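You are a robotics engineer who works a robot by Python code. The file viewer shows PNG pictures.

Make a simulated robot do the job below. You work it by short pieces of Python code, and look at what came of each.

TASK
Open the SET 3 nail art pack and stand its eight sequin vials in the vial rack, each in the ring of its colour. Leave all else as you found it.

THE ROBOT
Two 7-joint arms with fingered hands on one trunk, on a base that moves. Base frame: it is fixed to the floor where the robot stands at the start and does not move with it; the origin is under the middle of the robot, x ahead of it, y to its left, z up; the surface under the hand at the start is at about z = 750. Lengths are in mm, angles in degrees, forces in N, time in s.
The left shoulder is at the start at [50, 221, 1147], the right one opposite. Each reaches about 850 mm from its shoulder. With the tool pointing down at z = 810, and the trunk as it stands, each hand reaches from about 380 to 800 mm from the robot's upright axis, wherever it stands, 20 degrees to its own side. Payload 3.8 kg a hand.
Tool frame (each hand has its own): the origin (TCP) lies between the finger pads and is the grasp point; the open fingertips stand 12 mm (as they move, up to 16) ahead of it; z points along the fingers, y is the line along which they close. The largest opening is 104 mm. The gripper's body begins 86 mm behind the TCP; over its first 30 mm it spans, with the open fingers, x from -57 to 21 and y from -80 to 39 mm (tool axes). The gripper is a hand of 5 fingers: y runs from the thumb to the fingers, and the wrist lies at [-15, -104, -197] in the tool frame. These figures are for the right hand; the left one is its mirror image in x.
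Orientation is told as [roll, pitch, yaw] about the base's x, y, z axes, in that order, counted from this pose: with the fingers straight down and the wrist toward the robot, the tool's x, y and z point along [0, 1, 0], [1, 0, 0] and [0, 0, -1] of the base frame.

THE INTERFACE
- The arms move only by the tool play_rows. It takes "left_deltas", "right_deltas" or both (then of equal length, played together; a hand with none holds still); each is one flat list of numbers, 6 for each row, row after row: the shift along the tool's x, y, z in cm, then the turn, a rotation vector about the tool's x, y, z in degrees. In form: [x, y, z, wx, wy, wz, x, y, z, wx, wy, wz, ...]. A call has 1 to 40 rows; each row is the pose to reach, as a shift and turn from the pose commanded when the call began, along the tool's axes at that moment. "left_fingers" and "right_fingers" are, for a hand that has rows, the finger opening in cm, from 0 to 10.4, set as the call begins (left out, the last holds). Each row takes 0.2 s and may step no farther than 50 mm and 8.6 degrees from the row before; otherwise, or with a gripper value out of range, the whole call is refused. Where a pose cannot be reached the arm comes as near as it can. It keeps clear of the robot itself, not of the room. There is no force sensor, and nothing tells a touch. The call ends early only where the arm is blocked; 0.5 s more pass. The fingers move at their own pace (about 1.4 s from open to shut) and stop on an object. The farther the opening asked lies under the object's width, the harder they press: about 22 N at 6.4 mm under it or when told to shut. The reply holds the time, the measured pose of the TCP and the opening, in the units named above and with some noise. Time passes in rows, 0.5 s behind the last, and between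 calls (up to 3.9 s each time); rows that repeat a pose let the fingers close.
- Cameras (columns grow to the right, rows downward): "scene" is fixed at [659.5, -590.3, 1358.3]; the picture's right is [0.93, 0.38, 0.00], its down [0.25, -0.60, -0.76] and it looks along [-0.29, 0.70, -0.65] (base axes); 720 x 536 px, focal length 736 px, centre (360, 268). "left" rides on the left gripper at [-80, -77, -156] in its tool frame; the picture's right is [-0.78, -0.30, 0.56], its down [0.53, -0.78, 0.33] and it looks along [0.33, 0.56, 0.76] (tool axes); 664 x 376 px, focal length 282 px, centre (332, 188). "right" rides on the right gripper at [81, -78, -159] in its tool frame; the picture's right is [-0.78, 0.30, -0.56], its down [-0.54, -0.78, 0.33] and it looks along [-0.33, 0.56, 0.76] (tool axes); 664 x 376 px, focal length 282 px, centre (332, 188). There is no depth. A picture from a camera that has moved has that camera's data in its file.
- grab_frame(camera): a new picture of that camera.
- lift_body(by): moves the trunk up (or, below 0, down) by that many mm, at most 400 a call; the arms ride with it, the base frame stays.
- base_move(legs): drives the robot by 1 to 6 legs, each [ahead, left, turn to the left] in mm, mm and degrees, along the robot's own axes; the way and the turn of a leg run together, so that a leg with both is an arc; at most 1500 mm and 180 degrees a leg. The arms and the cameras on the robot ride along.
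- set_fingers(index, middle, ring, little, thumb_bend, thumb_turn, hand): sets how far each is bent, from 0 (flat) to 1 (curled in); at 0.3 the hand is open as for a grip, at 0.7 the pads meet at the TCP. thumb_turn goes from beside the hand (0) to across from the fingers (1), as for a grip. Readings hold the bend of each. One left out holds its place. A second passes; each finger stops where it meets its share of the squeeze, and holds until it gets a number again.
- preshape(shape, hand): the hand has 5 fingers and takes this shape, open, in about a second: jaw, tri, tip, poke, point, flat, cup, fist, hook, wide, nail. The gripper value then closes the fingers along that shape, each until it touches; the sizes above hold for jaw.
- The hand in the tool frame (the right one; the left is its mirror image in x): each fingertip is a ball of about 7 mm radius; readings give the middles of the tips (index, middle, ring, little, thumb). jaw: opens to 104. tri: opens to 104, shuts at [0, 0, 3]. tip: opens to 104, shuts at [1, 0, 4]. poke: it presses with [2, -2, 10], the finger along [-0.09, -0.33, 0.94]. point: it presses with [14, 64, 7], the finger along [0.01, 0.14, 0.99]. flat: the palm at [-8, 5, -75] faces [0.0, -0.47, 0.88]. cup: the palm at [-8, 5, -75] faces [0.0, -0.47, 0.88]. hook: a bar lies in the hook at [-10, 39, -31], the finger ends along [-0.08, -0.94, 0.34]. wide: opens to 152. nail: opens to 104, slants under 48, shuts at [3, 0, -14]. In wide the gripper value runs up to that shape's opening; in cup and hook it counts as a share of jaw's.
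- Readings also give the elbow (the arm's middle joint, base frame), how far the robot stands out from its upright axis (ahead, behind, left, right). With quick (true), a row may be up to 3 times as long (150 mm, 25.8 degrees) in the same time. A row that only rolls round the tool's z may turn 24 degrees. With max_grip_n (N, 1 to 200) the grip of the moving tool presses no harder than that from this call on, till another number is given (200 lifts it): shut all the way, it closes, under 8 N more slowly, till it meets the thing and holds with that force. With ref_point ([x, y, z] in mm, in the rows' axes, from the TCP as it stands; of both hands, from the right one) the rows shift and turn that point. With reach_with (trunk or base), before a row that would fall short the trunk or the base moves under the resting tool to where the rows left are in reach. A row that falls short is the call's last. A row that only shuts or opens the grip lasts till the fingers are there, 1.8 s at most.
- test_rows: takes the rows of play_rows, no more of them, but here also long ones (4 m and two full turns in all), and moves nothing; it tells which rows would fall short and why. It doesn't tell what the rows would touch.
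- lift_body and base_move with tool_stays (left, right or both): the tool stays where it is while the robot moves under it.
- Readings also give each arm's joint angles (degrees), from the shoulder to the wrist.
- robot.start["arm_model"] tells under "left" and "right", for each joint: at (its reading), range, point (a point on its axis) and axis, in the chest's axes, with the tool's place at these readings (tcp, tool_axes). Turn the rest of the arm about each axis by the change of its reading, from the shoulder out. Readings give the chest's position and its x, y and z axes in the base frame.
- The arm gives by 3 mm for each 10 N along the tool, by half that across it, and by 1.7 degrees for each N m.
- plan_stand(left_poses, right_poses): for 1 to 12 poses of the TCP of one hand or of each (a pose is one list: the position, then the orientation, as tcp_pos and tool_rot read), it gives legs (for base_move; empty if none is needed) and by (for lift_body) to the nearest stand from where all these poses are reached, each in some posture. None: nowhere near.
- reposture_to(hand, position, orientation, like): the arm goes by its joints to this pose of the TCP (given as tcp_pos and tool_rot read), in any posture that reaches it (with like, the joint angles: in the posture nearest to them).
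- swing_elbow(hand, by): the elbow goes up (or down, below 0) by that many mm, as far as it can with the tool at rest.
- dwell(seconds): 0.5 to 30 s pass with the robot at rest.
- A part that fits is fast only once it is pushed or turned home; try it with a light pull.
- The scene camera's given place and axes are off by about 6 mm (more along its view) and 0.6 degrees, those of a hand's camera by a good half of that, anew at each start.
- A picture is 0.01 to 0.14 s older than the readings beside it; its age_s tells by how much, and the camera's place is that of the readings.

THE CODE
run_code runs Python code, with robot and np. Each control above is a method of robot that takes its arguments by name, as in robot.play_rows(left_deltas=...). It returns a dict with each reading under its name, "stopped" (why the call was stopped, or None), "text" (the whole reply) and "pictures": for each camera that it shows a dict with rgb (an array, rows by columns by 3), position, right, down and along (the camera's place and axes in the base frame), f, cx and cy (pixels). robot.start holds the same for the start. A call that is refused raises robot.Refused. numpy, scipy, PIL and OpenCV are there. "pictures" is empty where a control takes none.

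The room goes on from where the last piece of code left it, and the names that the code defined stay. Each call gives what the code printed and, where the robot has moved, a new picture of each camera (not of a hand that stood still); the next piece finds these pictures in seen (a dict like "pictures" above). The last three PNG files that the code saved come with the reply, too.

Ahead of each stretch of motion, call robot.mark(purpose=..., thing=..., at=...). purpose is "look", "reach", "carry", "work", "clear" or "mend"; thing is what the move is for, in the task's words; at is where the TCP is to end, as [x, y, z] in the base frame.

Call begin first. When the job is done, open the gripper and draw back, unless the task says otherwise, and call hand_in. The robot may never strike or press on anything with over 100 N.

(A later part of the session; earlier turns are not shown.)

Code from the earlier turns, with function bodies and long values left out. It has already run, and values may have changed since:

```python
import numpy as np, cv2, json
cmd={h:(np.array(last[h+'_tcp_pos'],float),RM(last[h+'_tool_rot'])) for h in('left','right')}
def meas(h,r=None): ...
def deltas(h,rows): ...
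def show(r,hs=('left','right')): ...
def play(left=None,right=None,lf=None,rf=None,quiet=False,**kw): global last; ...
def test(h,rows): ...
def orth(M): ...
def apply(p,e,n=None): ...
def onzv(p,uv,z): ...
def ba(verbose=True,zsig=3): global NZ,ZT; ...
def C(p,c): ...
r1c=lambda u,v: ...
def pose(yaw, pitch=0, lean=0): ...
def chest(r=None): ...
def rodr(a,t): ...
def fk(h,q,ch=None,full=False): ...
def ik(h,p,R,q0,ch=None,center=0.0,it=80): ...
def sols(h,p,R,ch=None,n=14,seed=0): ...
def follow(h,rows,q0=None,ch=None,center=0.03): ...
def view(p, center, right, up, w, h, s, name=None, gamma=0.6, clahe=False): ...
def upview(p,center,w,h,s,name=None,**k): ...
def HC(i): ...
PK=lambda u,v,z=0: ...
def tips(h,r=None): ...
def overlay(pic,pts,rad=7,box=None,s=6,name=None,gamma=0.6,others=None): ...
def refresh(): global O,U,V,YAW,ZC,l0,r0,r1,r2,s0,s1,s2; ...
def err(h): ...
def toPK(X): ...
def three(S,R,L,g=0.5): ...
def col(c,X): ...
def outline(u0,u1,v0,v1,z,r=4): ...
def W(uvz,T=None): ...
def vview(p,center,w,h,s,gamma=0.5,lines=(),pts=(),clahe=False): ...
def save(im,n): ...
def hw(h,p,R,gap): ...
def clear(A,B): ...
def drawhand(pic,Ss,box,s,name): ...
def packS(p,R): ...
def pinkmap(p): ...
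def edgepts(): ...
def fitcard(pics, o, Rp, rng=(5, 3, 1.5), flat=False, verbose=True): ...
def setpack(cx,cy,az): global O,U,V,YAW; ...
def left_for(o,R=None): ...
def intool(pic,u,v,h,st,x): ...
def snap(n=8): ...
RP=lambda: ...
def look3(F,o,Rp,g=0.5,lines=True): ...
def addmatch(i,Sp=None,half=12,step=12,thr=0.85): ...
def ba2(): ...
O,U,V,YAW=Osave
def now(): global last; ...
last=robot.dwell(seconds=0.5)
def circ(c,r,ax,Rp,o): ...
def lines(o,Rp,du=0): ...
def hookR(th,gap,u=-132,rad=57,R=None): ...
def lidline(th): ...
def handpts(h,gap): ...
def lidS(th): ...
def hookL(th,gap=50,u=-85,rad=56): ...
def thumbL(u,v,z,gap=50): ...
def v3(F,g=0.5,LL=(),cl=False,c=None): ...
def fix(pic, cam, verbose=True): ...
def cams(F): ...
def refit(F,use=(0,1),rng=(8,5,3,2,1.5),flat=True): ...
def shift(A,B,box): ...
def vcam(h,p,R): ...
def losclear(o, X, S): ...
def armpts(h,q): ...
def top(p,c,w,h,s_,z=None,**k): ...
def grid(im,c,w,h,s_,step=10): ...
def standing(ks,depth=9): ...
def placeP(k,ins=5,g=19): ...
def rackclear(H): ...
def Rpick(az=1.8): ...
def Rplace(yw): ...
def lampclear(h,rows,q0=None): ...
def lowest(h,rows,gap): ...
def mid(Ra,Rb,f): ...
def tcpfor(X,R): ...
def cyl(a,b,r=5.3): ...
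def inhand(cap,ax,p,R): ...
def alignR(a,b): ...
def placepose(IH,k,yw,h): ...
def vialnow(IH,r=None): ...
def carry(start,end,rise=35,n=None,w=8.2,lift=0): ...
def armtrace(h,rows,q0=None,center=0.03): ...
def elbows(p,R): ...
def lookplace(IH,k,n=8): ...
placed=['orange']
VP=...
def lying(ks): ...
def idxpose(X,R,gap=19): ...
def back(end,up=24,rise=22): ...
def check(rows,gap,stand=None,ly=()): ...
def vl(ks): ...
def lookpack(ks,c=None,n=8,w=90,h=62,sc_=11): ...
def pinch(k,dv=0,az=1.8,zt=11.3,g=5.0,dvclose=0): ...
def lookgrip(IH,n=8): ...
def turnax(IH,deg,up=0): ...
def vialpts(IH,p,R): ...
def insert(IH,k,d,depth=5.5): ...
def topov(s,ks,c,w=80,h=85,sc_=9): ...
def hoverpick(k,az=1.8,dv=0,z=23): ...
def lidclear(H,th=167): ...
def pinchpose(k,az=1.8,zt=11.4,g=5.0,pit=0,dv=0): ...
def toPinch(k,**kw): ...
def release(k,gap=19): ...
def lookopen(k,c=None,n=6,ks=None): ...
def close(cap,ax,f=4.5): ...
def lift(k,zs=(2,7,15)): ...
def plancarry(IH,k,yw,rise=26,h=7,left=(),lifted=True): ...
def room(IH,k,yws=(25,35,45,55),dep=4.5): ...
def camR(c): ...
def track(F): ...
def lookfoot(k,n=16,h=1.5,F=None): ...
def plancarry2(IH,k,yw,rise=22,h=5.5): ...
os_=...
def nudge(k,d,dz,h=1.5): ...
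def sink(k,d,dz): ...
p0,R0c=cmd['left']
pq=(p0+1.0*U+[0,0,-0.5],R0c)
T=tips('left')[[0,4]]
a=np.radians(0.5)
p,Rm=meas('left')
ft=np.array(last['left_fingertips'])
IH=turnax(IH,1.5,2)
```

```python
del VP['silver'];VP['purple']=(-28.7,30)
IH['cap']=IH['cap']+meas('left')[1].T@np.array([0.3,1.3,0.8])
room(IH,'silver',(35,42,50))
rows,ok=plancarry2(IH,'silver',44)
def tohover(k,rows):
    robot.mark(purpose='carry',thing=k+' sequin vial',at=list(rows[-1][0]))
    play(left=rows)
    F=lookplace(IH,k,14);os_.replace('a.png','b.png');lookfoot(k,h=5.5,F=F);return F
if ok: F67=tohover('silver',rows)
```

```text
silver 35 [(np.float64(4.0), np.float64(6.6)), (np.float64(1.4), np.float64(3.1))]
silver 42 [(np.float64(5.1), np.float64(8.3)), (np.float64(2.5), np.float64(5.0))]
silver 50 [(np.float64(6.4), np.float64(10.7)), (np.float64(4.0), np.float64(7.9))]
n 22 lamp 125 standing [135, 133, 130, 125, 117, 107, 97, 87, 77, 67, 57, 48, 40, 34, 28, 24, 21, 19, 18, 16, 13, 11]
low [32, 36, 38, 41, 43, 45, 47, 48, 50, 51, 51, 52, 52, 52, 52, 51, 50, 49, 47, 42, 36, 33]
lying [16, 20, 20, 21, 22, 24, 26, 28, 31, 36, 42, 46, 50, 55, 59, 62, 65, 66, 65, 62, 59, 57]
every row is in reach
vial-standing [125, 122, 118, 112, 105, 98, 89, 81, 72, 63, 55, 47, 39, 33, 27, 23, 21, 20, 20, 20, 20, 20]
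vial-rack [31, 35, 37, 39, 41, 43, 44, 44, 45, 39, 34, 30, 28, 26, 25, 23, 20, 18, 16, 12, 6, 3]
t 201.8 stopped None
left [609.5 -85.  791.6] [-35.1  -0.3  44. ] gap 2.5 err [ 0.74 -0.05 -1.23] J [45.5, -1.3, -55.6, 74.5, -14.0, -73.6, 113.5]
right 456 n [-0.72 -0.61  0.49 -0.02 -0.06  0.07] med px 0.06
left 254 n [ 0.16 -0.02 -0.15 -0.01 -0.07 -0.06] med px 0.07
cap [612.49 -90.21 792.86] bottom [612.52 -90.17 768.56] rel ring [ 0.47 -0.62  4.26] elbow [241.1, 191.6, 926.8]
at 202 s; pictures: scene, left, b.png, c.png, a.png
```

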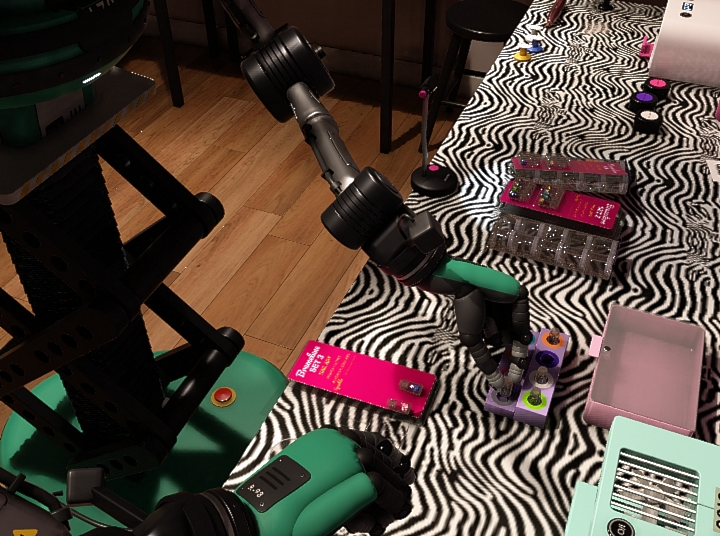

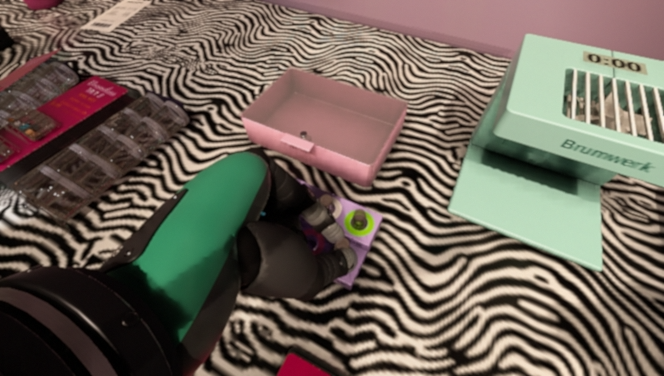

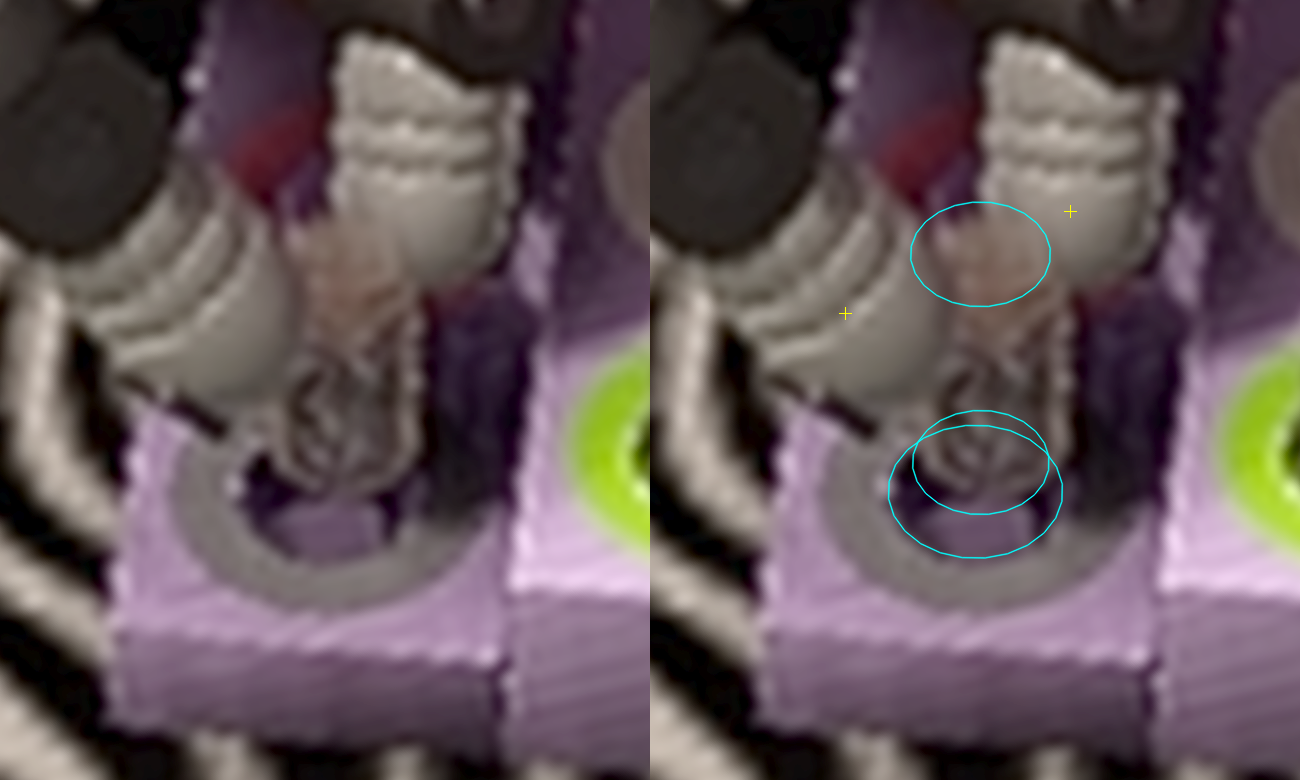

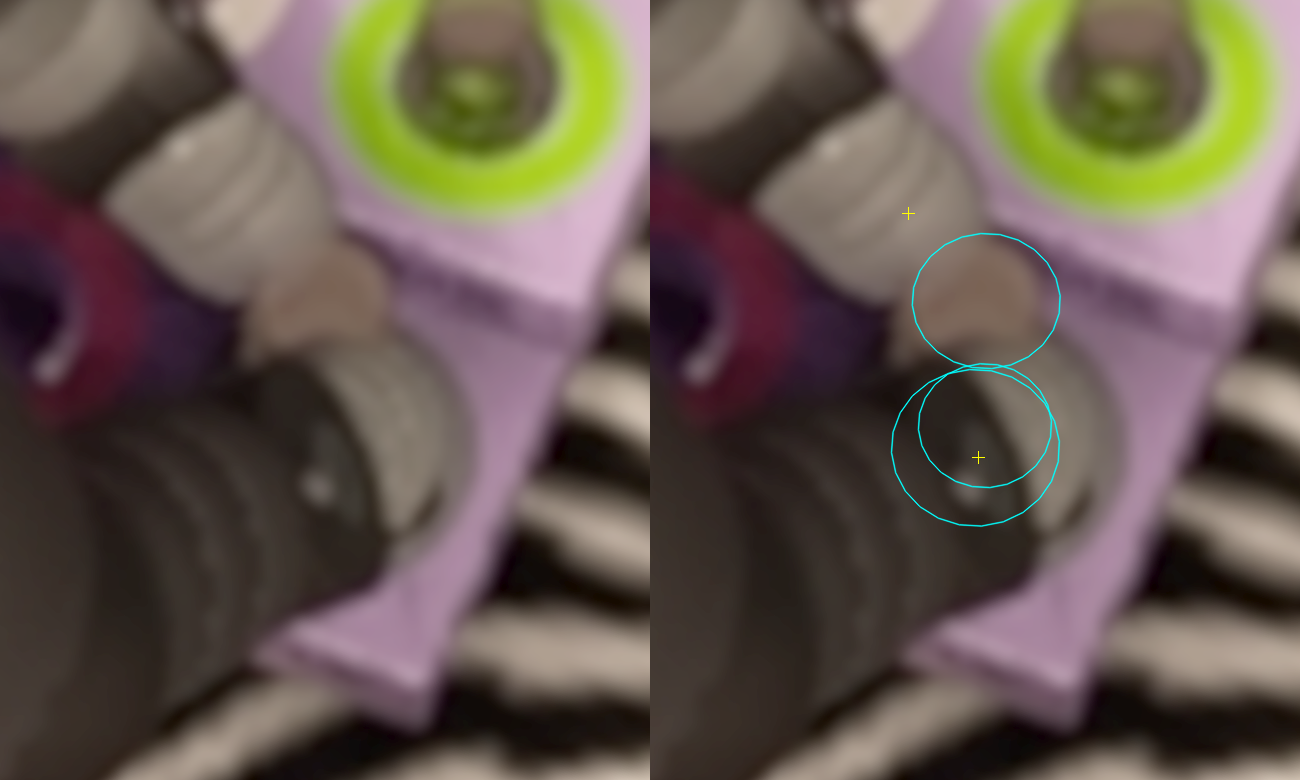

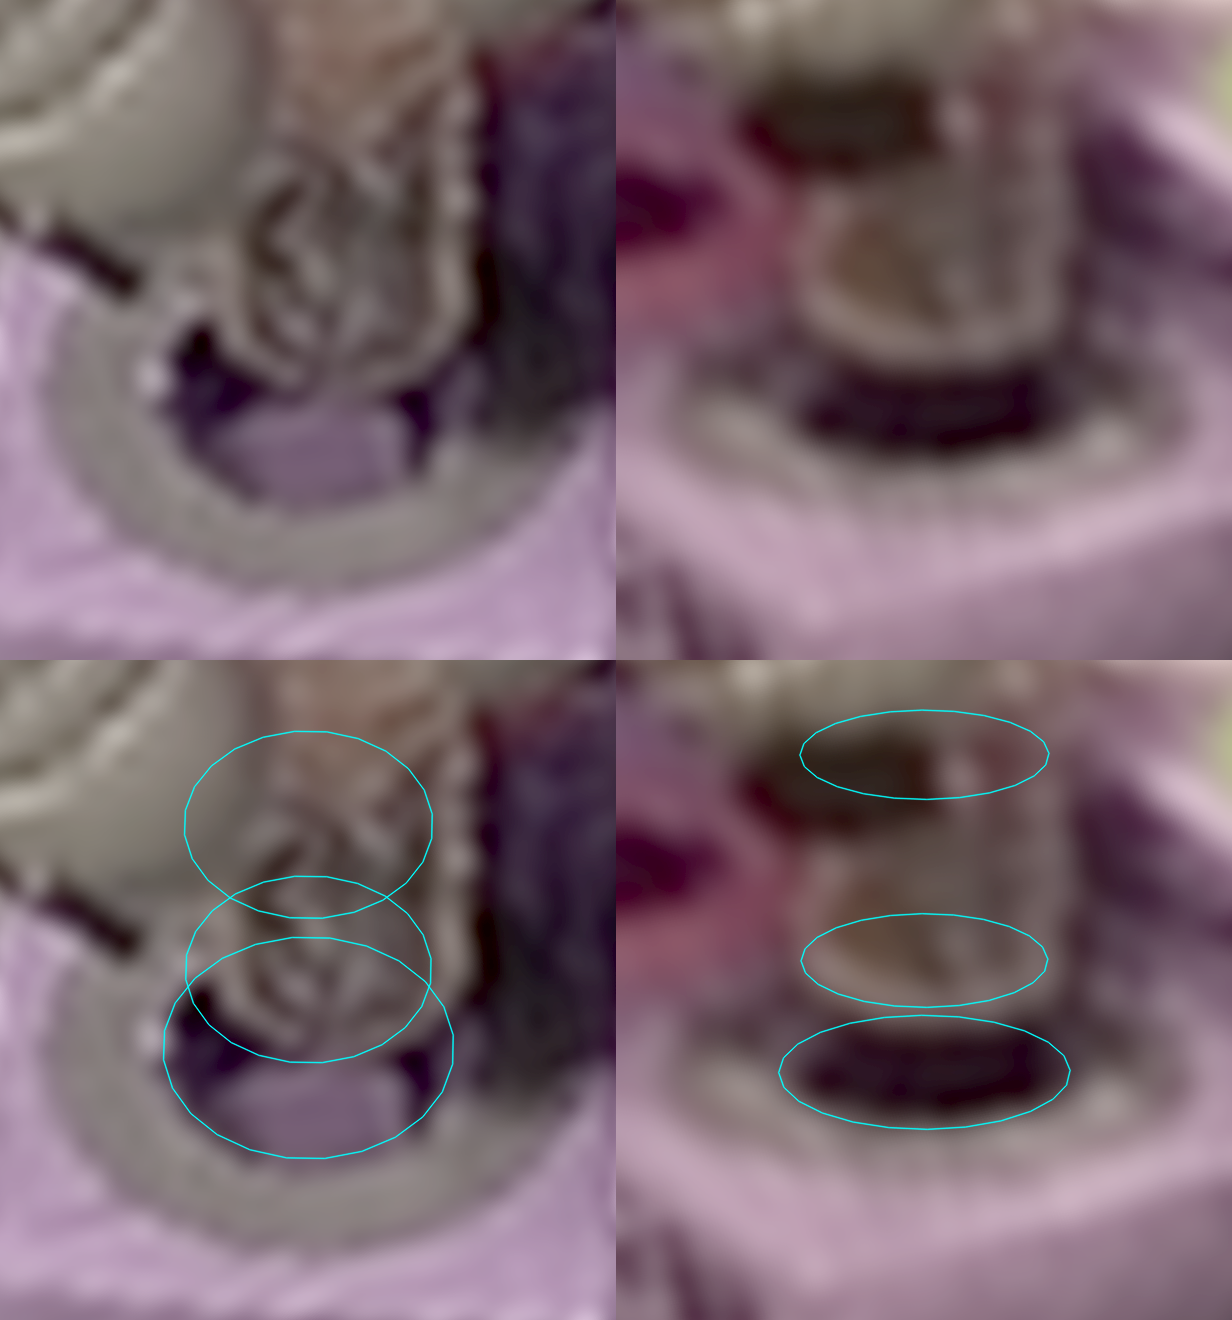

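```python
F68=nudge('silver',(-1.1,-1.6),2.0)
```

```text
t 202.5 stopped None
left [608.2 -86.8 791.3] [-35.1  -0.3  44. ] gap 2.8 err [ 0.54 -0.25  0.47] J [45.3, -1.5, -55.7, 74.3, -14.3, -73.4, 113.8]
right 450 n [-0.72 -0.59  0.46 -0.03 -0.06  0.07] med px 0.07
left 264 n [ 0.33 -0.62 -0.3  -0.07 -0.03 -0.01] med px 0.07
at 203 s; pictures: scene, a.png
```

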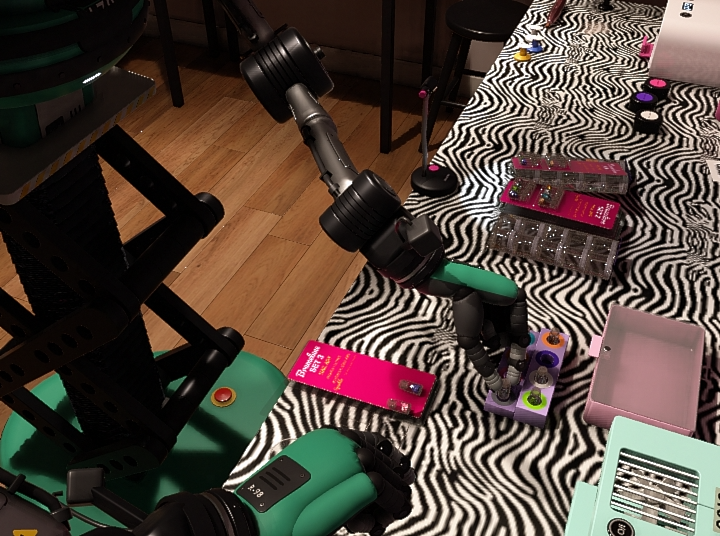

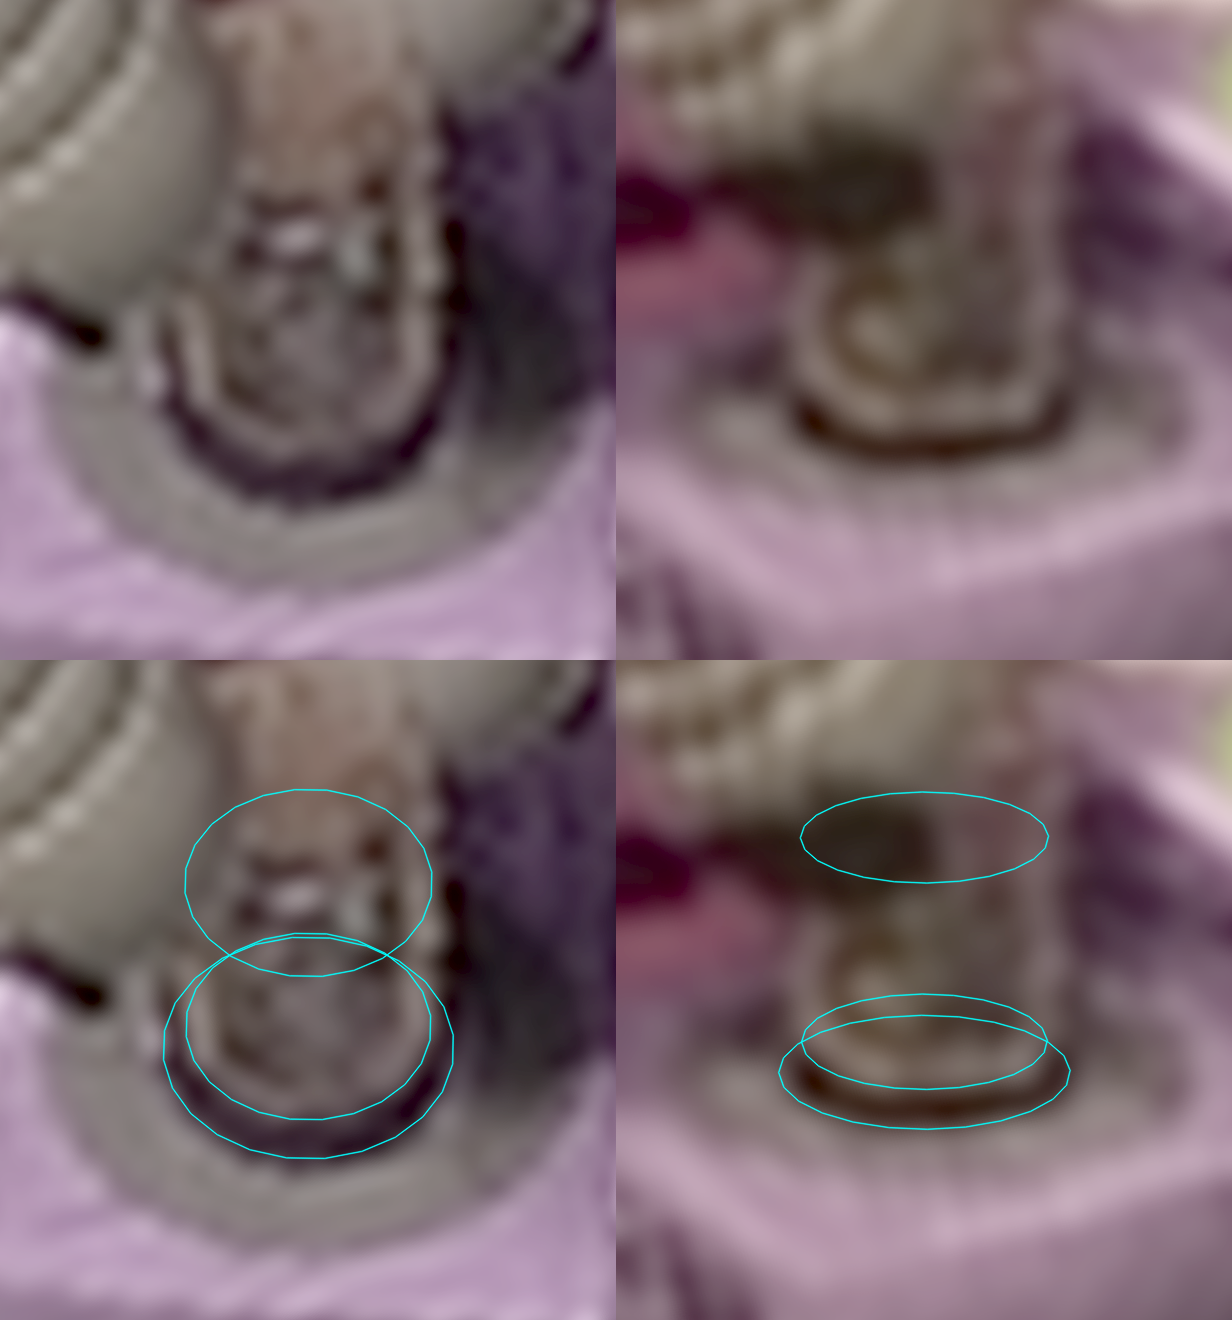

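```python
F69=sink('silver',(0.1,0),6.3)
```

```text
t 203.4 stopped None
left [608.8 -86.3 783.8] [-35.2  -0.3  43.9] gap 2.9 err [ 1.04  0.25 -0.73] J [45.1, -1.7, -55.8, 73.4, -14.6, -72.6, 114.1]
right 446 n [-0.75 -0.61  0.45 -0.03 -0.06  0.07] med px 0.07
left 269 n [-0.07 -0.66 -0.06 -0.08 -0.04 -0.1 ] med px 0.07
at 203 s; pictures: scene, left, a.png, c.png
```

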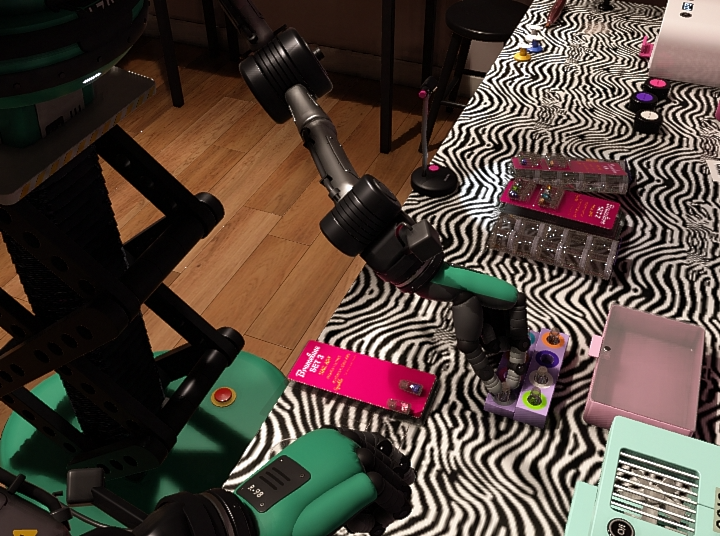

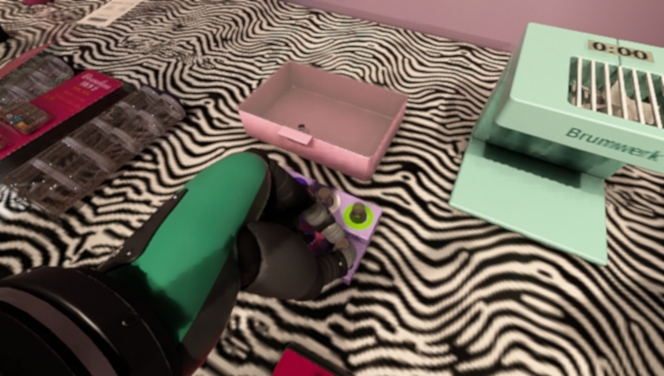

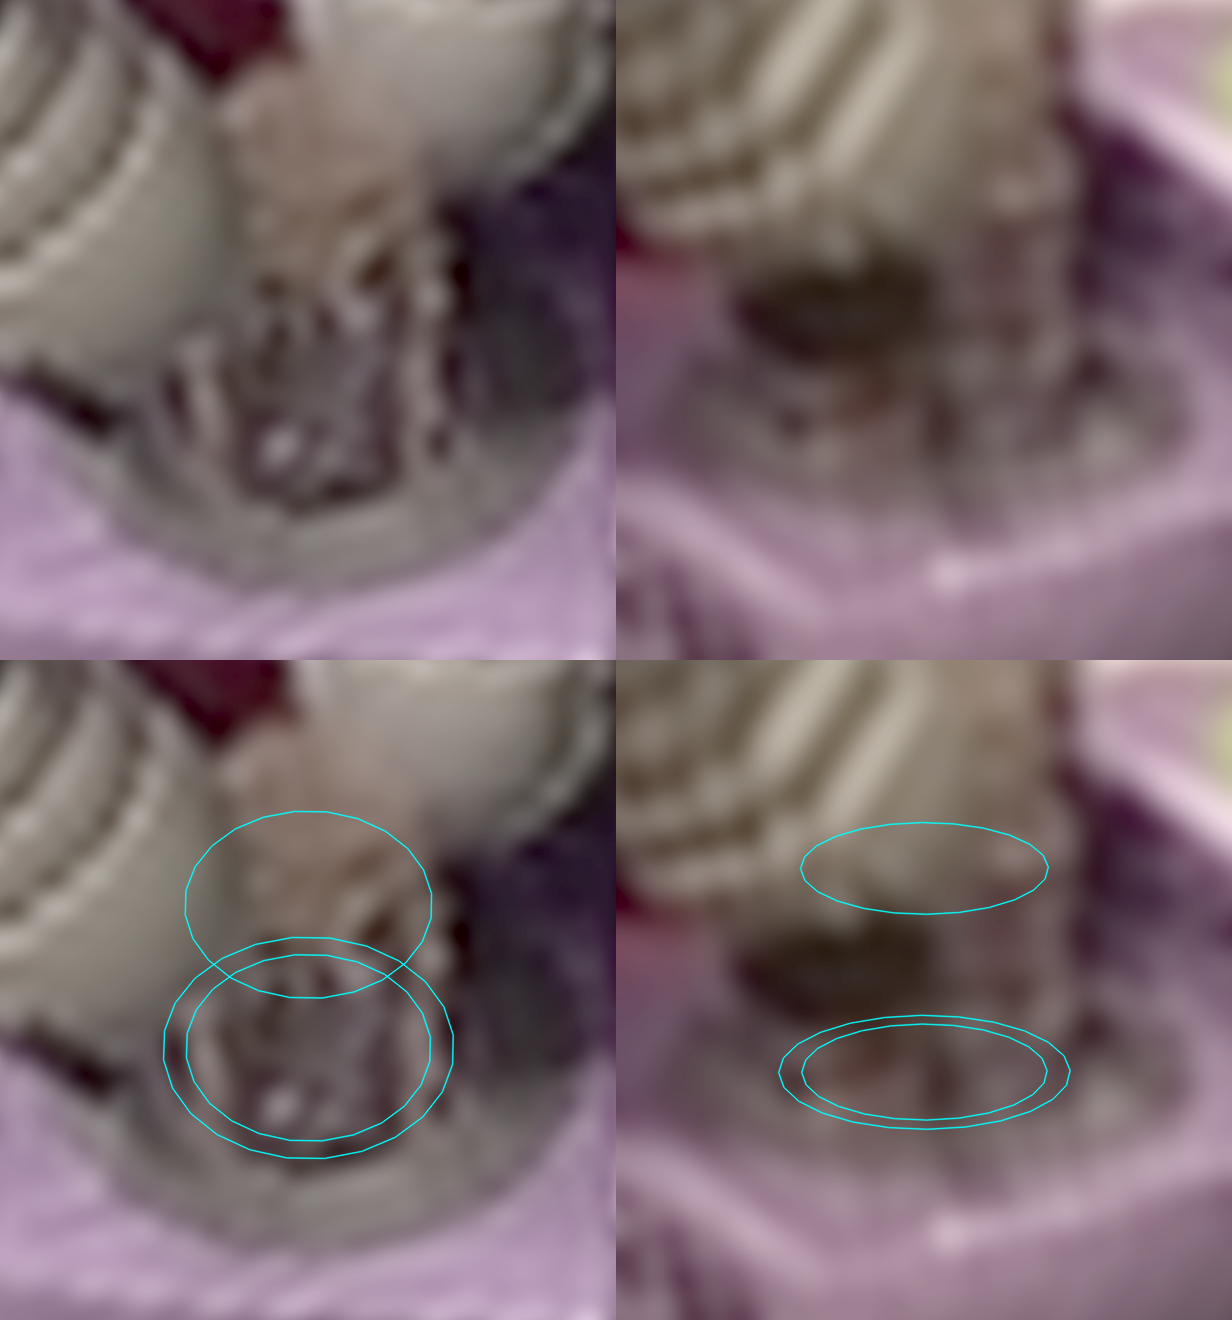

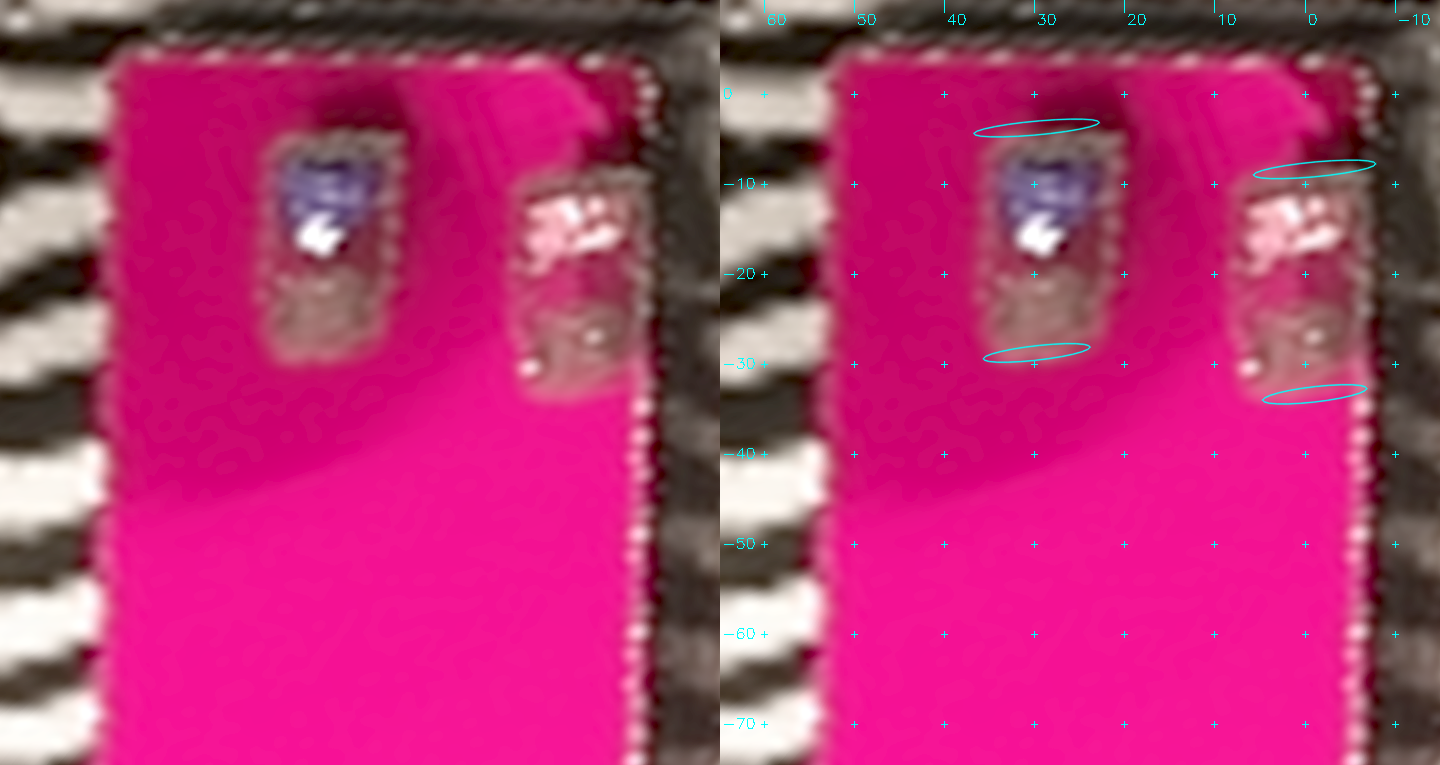

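```python
placed.append('silver');VP.update(purple=(-29,29.2),pink=(-33.4,1.2))
pg,R,cap,ax=pinchpose('purple',az=0.5,g=7.0,zt=10.9,dv=2.0)
rows=back((pg+[0,0,11.5],R),rise=24);check(rows,15,ly=list(VP))
for dv,dz in((0,4.5),(1,7),(4,7.5),(7,8),(7,11.5)): print(dv,dz,round(clear(hw('left',pg+[0,0,11.5-dz]+dv*V,R,15),lying(['pink'])),1))
release('silver',15)
robot.mark(purpose='reach',thing='purple sequin vial',at=list(rows[-1][0]))
play(left=rows)
F70=lookopen('purple',ks=list(VP),c=PK(-22,24,8))
s,r_,l=cams(F70);save(np.hstack([vview(s,np.array([628,-45,772.]),85,105,8,0.8),vview(r_,PK(-22,20,8),70,105,8,0.6)]),'c.png')
```

```text
n 23 lamp 119 standing [3, 9, 20, 23, 25, 27, 30, 33, 36, 40, 45, 51, 57, 62, 68, 74, 79, 84, 87, 88, 86, 85, 85]
low [30, 40, 53, 54, 54, 55, 55, 55, 55, 54, 54, 53, 52, 50, 49, 47, 45, 43, 40, 37, 34, 30, 24]
lying [52, 58, 65, 64, 61, 58, 55, 52, 49, 45, 41, 37, 35, 33, 31, 29, 27, 26, 24, 21, 18, 12, 7]
every row is in reach
0 4.5 3.0
1 7 1.3
4 7.5 2.7
7 8 4.5
7 11.5 2.5
t 205.1 stopped None
left [608.8 -86.1 783.9] [-35.2  -0.3  43.9] gap 14.3 err [ 1.04  0.45 -0.63] J [45.1, -1.7, -55.8, 73.4, -14.6, -72.7, 114.1]
t 210.2 stopped None
left [ 510.8 -111.6  780.9] [ 57.    0.  -89.7] gap 14.9 err [-0.77 -0.65 -1.23] J [76.6, 19.2, -109.0, 98.2, -10.2, -42.0, 25.1]
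right 330 n [-0.79 -0.68  0.53 -0.02 -0.04  0.07] med px 0.06
left 42 n [ 0.38 -0.12 -0.77  0.06  0.03  0.06] med px 0.15
tips [array([-22.4,  16.9,  18.6]), array([-22.7,  46.8,  19.5])] [-0.1, 14.2, 4.3] [0.0, -15.7, 2.9]
at 210 s; pictures: scene, left, a.png, b.png, c.png
```

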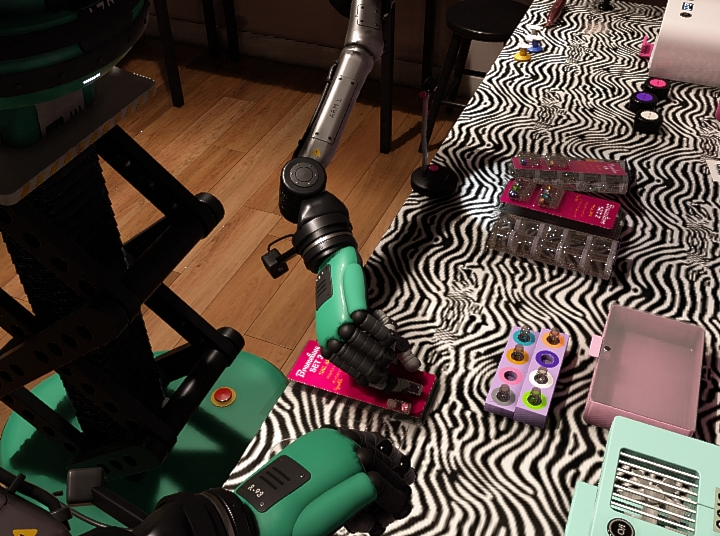

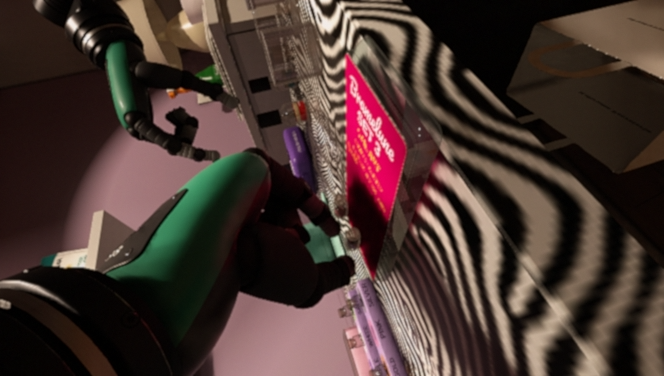

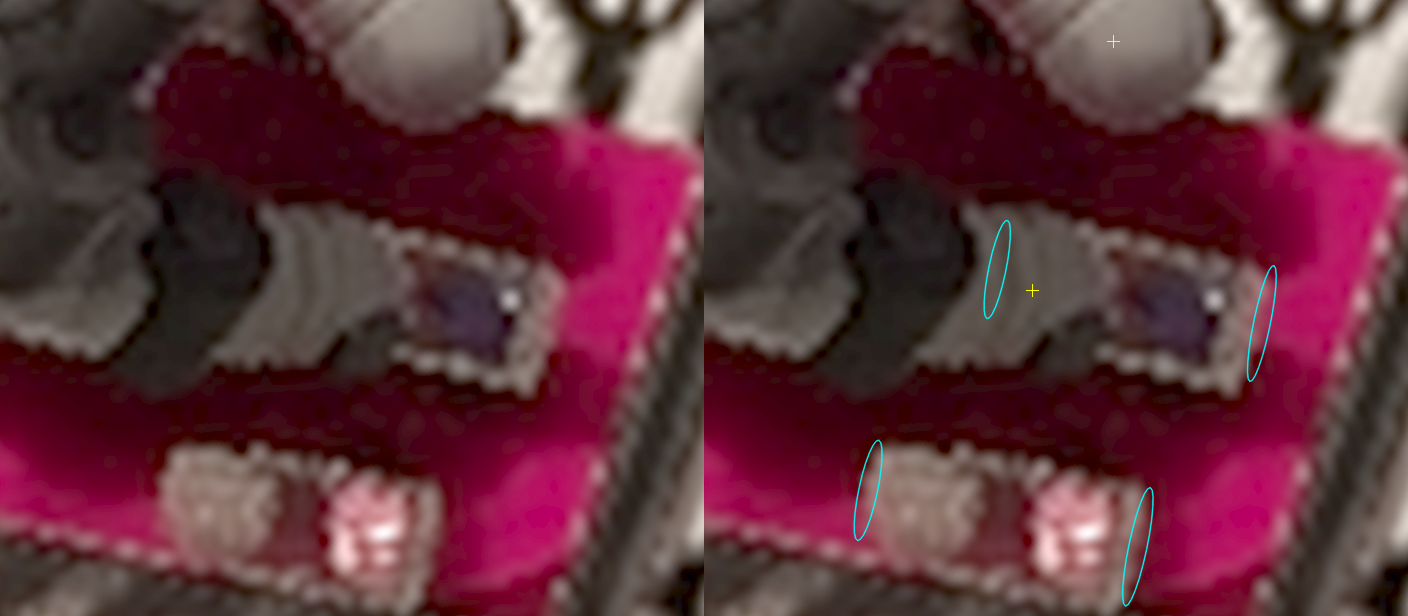

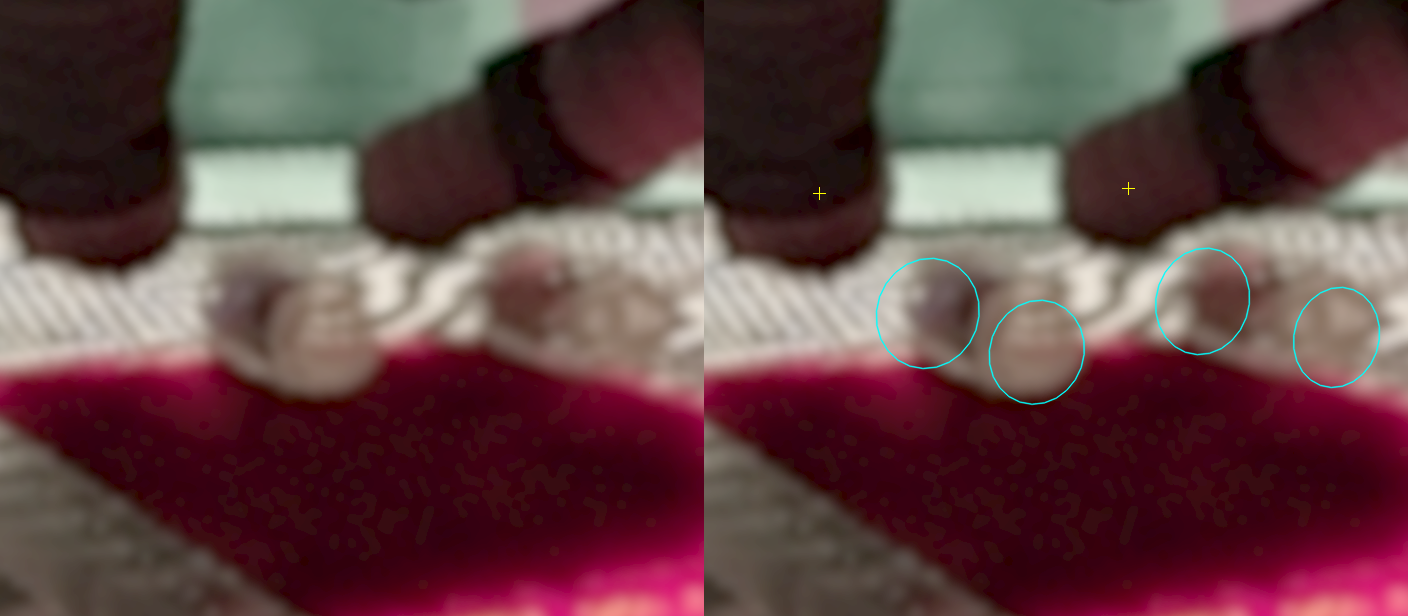

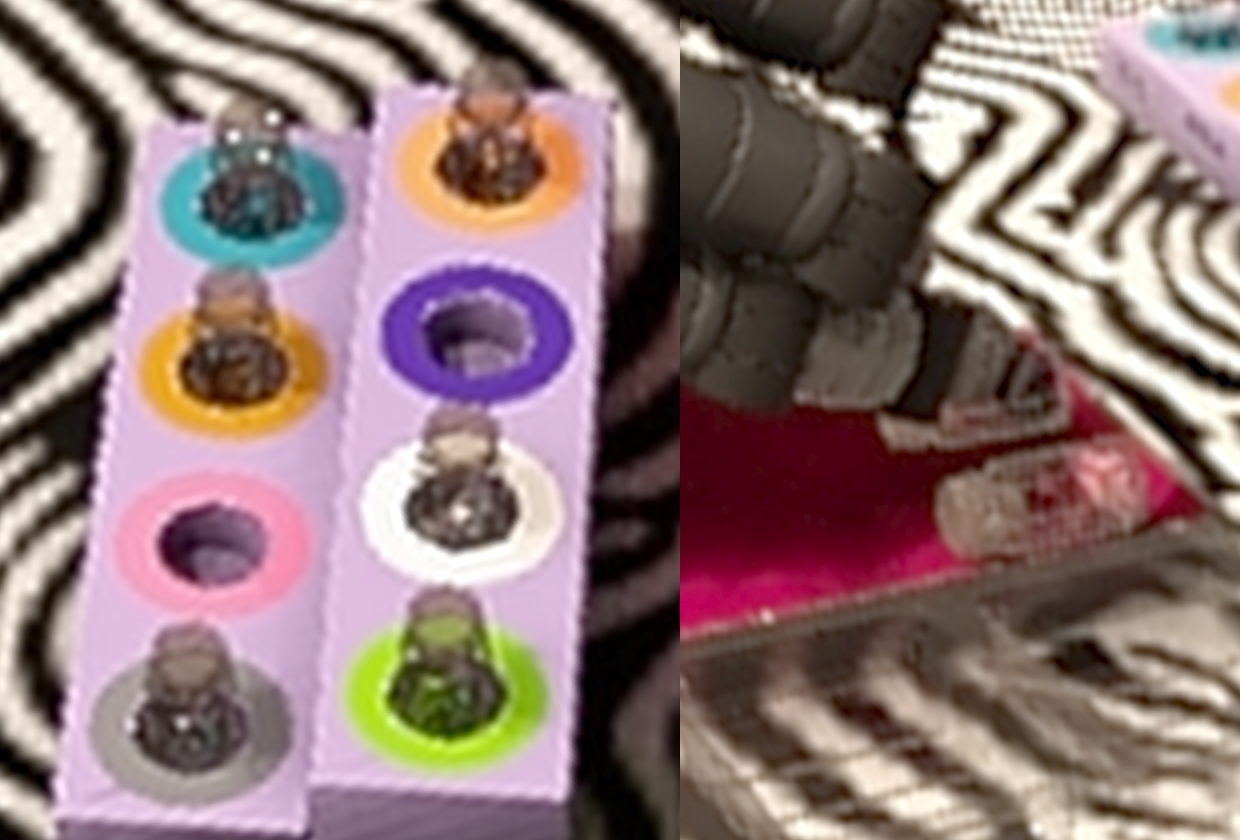

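```python
p0,R0c=cmd['left']
rows=[(p0+0.5*U+dv*V+[0,0,-dz],R0c) for dv,dz in((0,4.5),(1.3,6.9),(3.8,7.3),(6.3,7.7),(6.3,9.7),(6.0,11.2))]
robot.mark(purpose='reach',thing='purple sequin vial',at=list(rows[-1][0]))
play(left=rows)
VP['purple']=(-29,36.5)
F71=lookopen('purple',ks=list(VP))
```

```text
t 211.8 stopped None
left [ 511.3 -104.8  770.9] [ 57.   -0.1 -89.6] gap 14.9 err [-0.58  0.14 -0.03] J [75.1, 20.1, -109.0, 97.5, -12.3, -41.1, 25.8]
right 332 n [-0.81 -0.68  0.47 -0.02 -0.04  0.08] med px 0.06
left 24 n [-0.01  0.77  0.83  0.08  0.11 -0.09] med px 0.18
tips [array([-21.6,  23.7,   8.7]), array([-22. ,  53.6,   9.5])] [-0.1, 14.2, 4.3] [0.0, -15.7, 2.9]
at 212 s; pictures: scene, left, a.png, b.png, c.png
```

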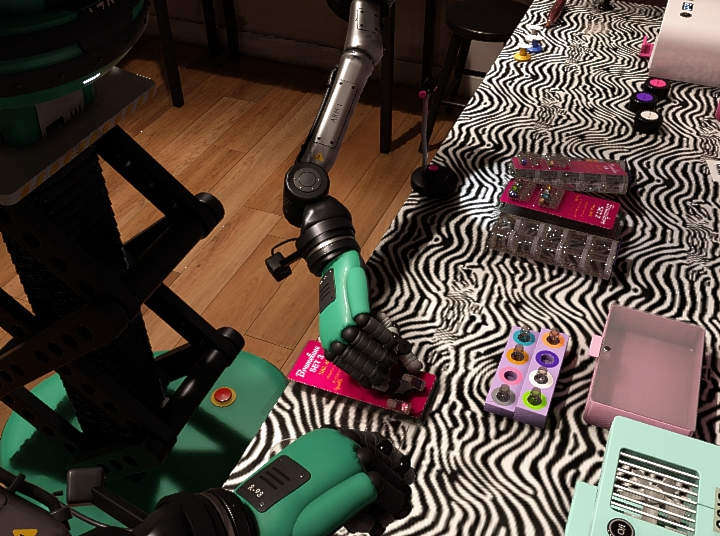

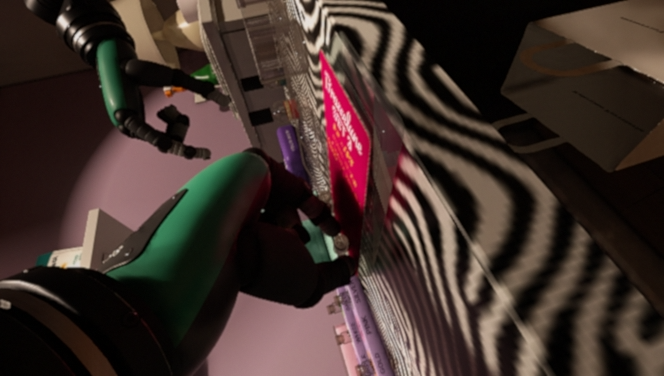

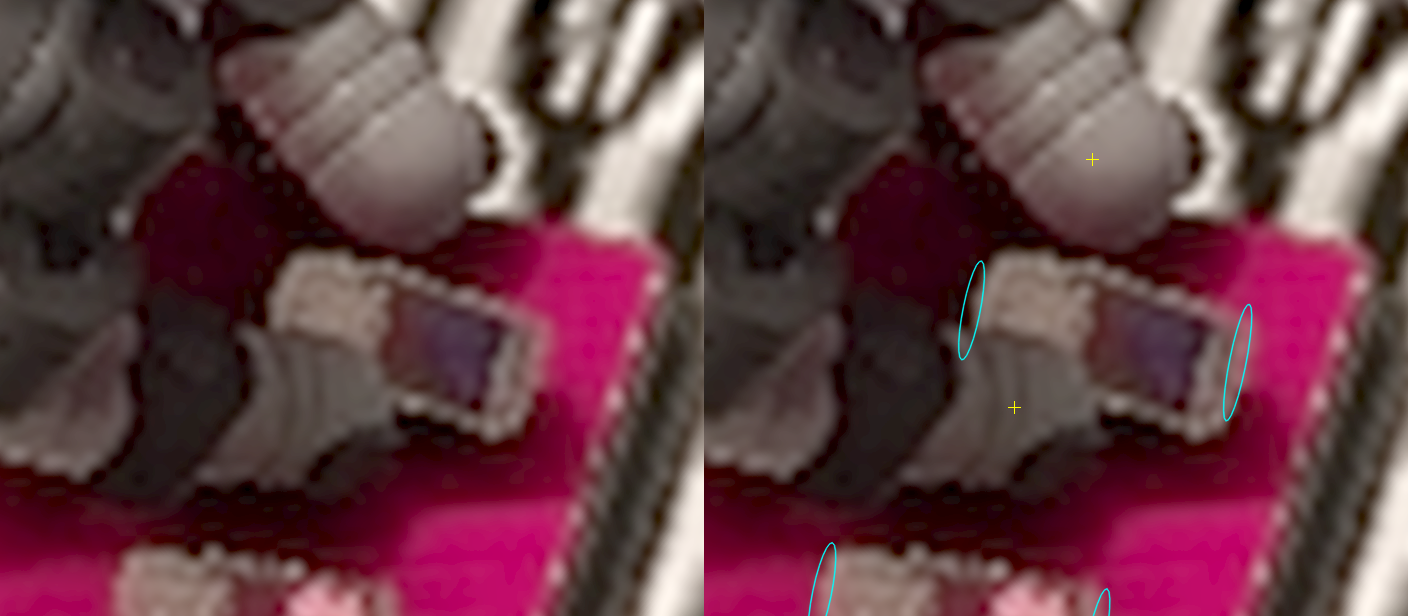

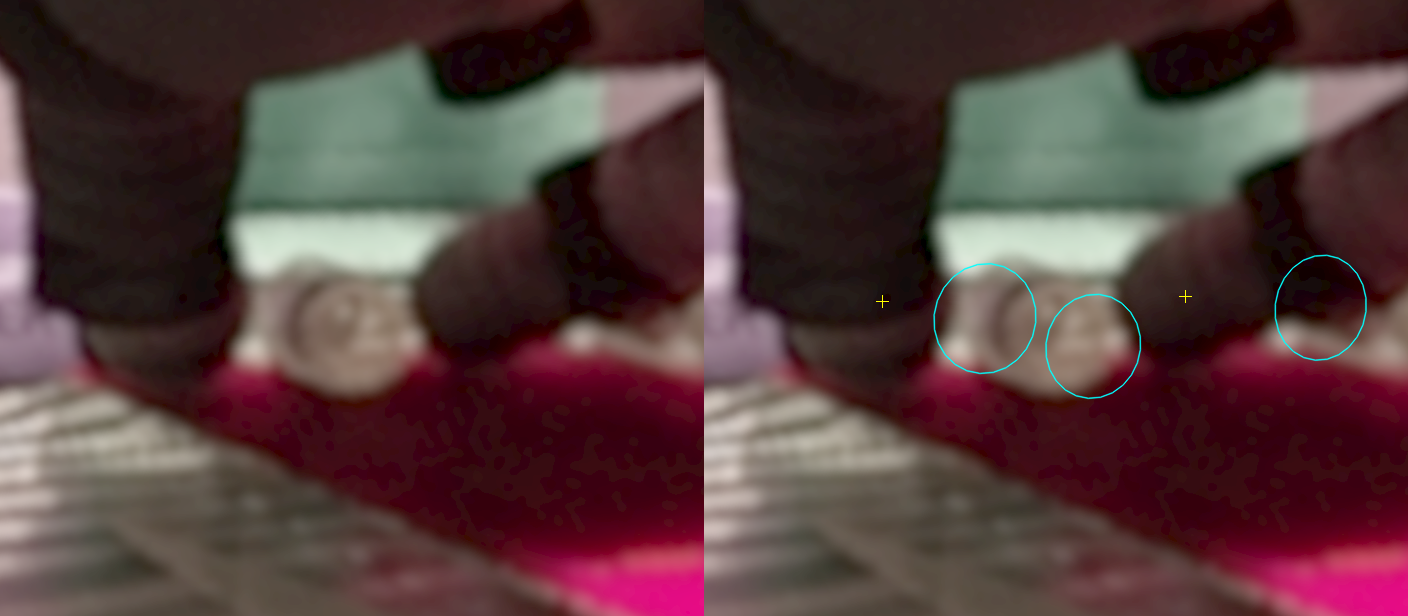

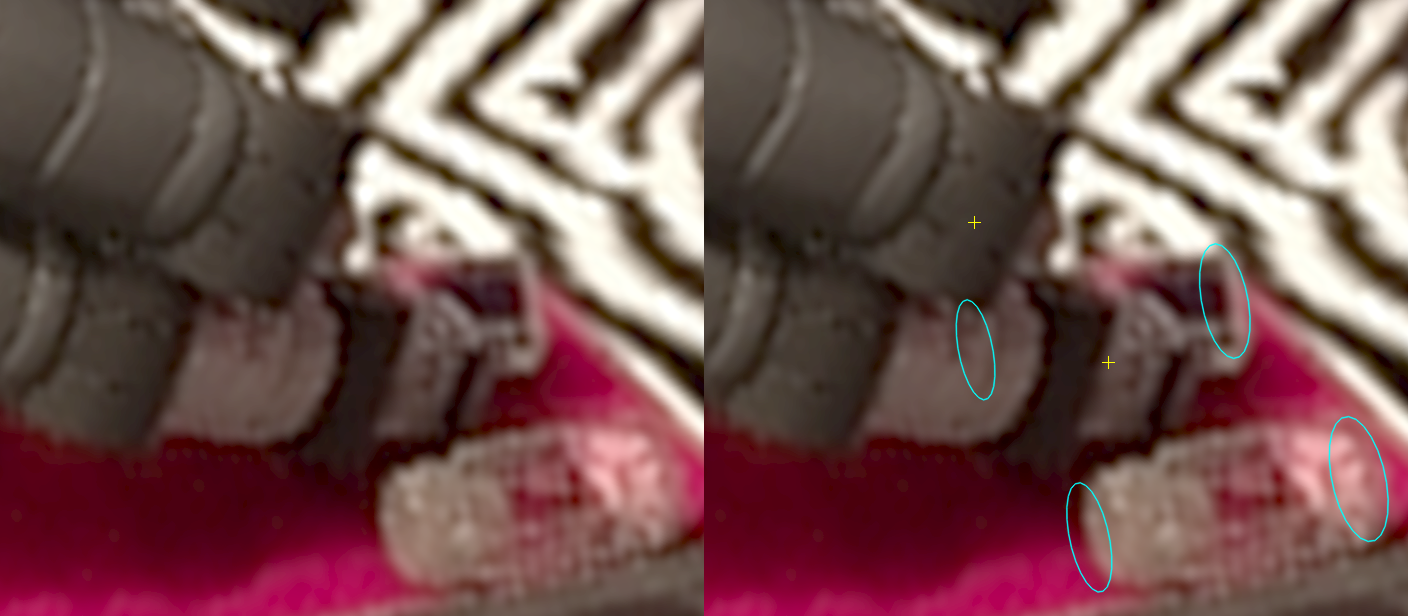

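```python
robot.mark(purpose='reach',thing='purple sequin vial',at=list(cmd['left'][0]))
a=np.radians(-1); IH=close(PK(-28.6,38.5,5.6),np.array([np.cos(a),np.sin(a),0])); lift('purple'); F=lookgrip(IH)
```

```text
t 212.9 stopped None
left [ 511.2 -105.1  770.8] [ 57.   -0.1 -89.6] gap 1.4 err [-0.68 -0.16 -0.13] J [75.1, 20.0, -108.9, 97.4, -12.3, -41.0, 25.8]
tips [array([-21.5,  27.8,   7.3]), array([-22.7,  47.9,   9.2])] apart 20.3
{'cap': array([-6.51,  0.04, -0.16]), 'ax': array([0.54, 0.02, 0.84])}
t 214.0 stopped None
left [ 511.6 -105.3  787.2] [ 57.   -0.1 -89.6] gap 3.3 err [-0.28 -0.36  1.27] J [77.9, 20.4, -109.5, 99.6, -9.7, -42.0, 25.5]
[-1.1, 9.8, 5.1] [-0.4, -10.3, 2.6]
right 328 n [-0.79 -0.59  0.57 -0.02 -0.04  0.08] med px 0.07
left 49 n [-0.15  0.63 -0.02 -0.01  0.07 -0.05] med px 0.15
at 214 s; pictures: scene, left, a.png, b.png, c.png
```

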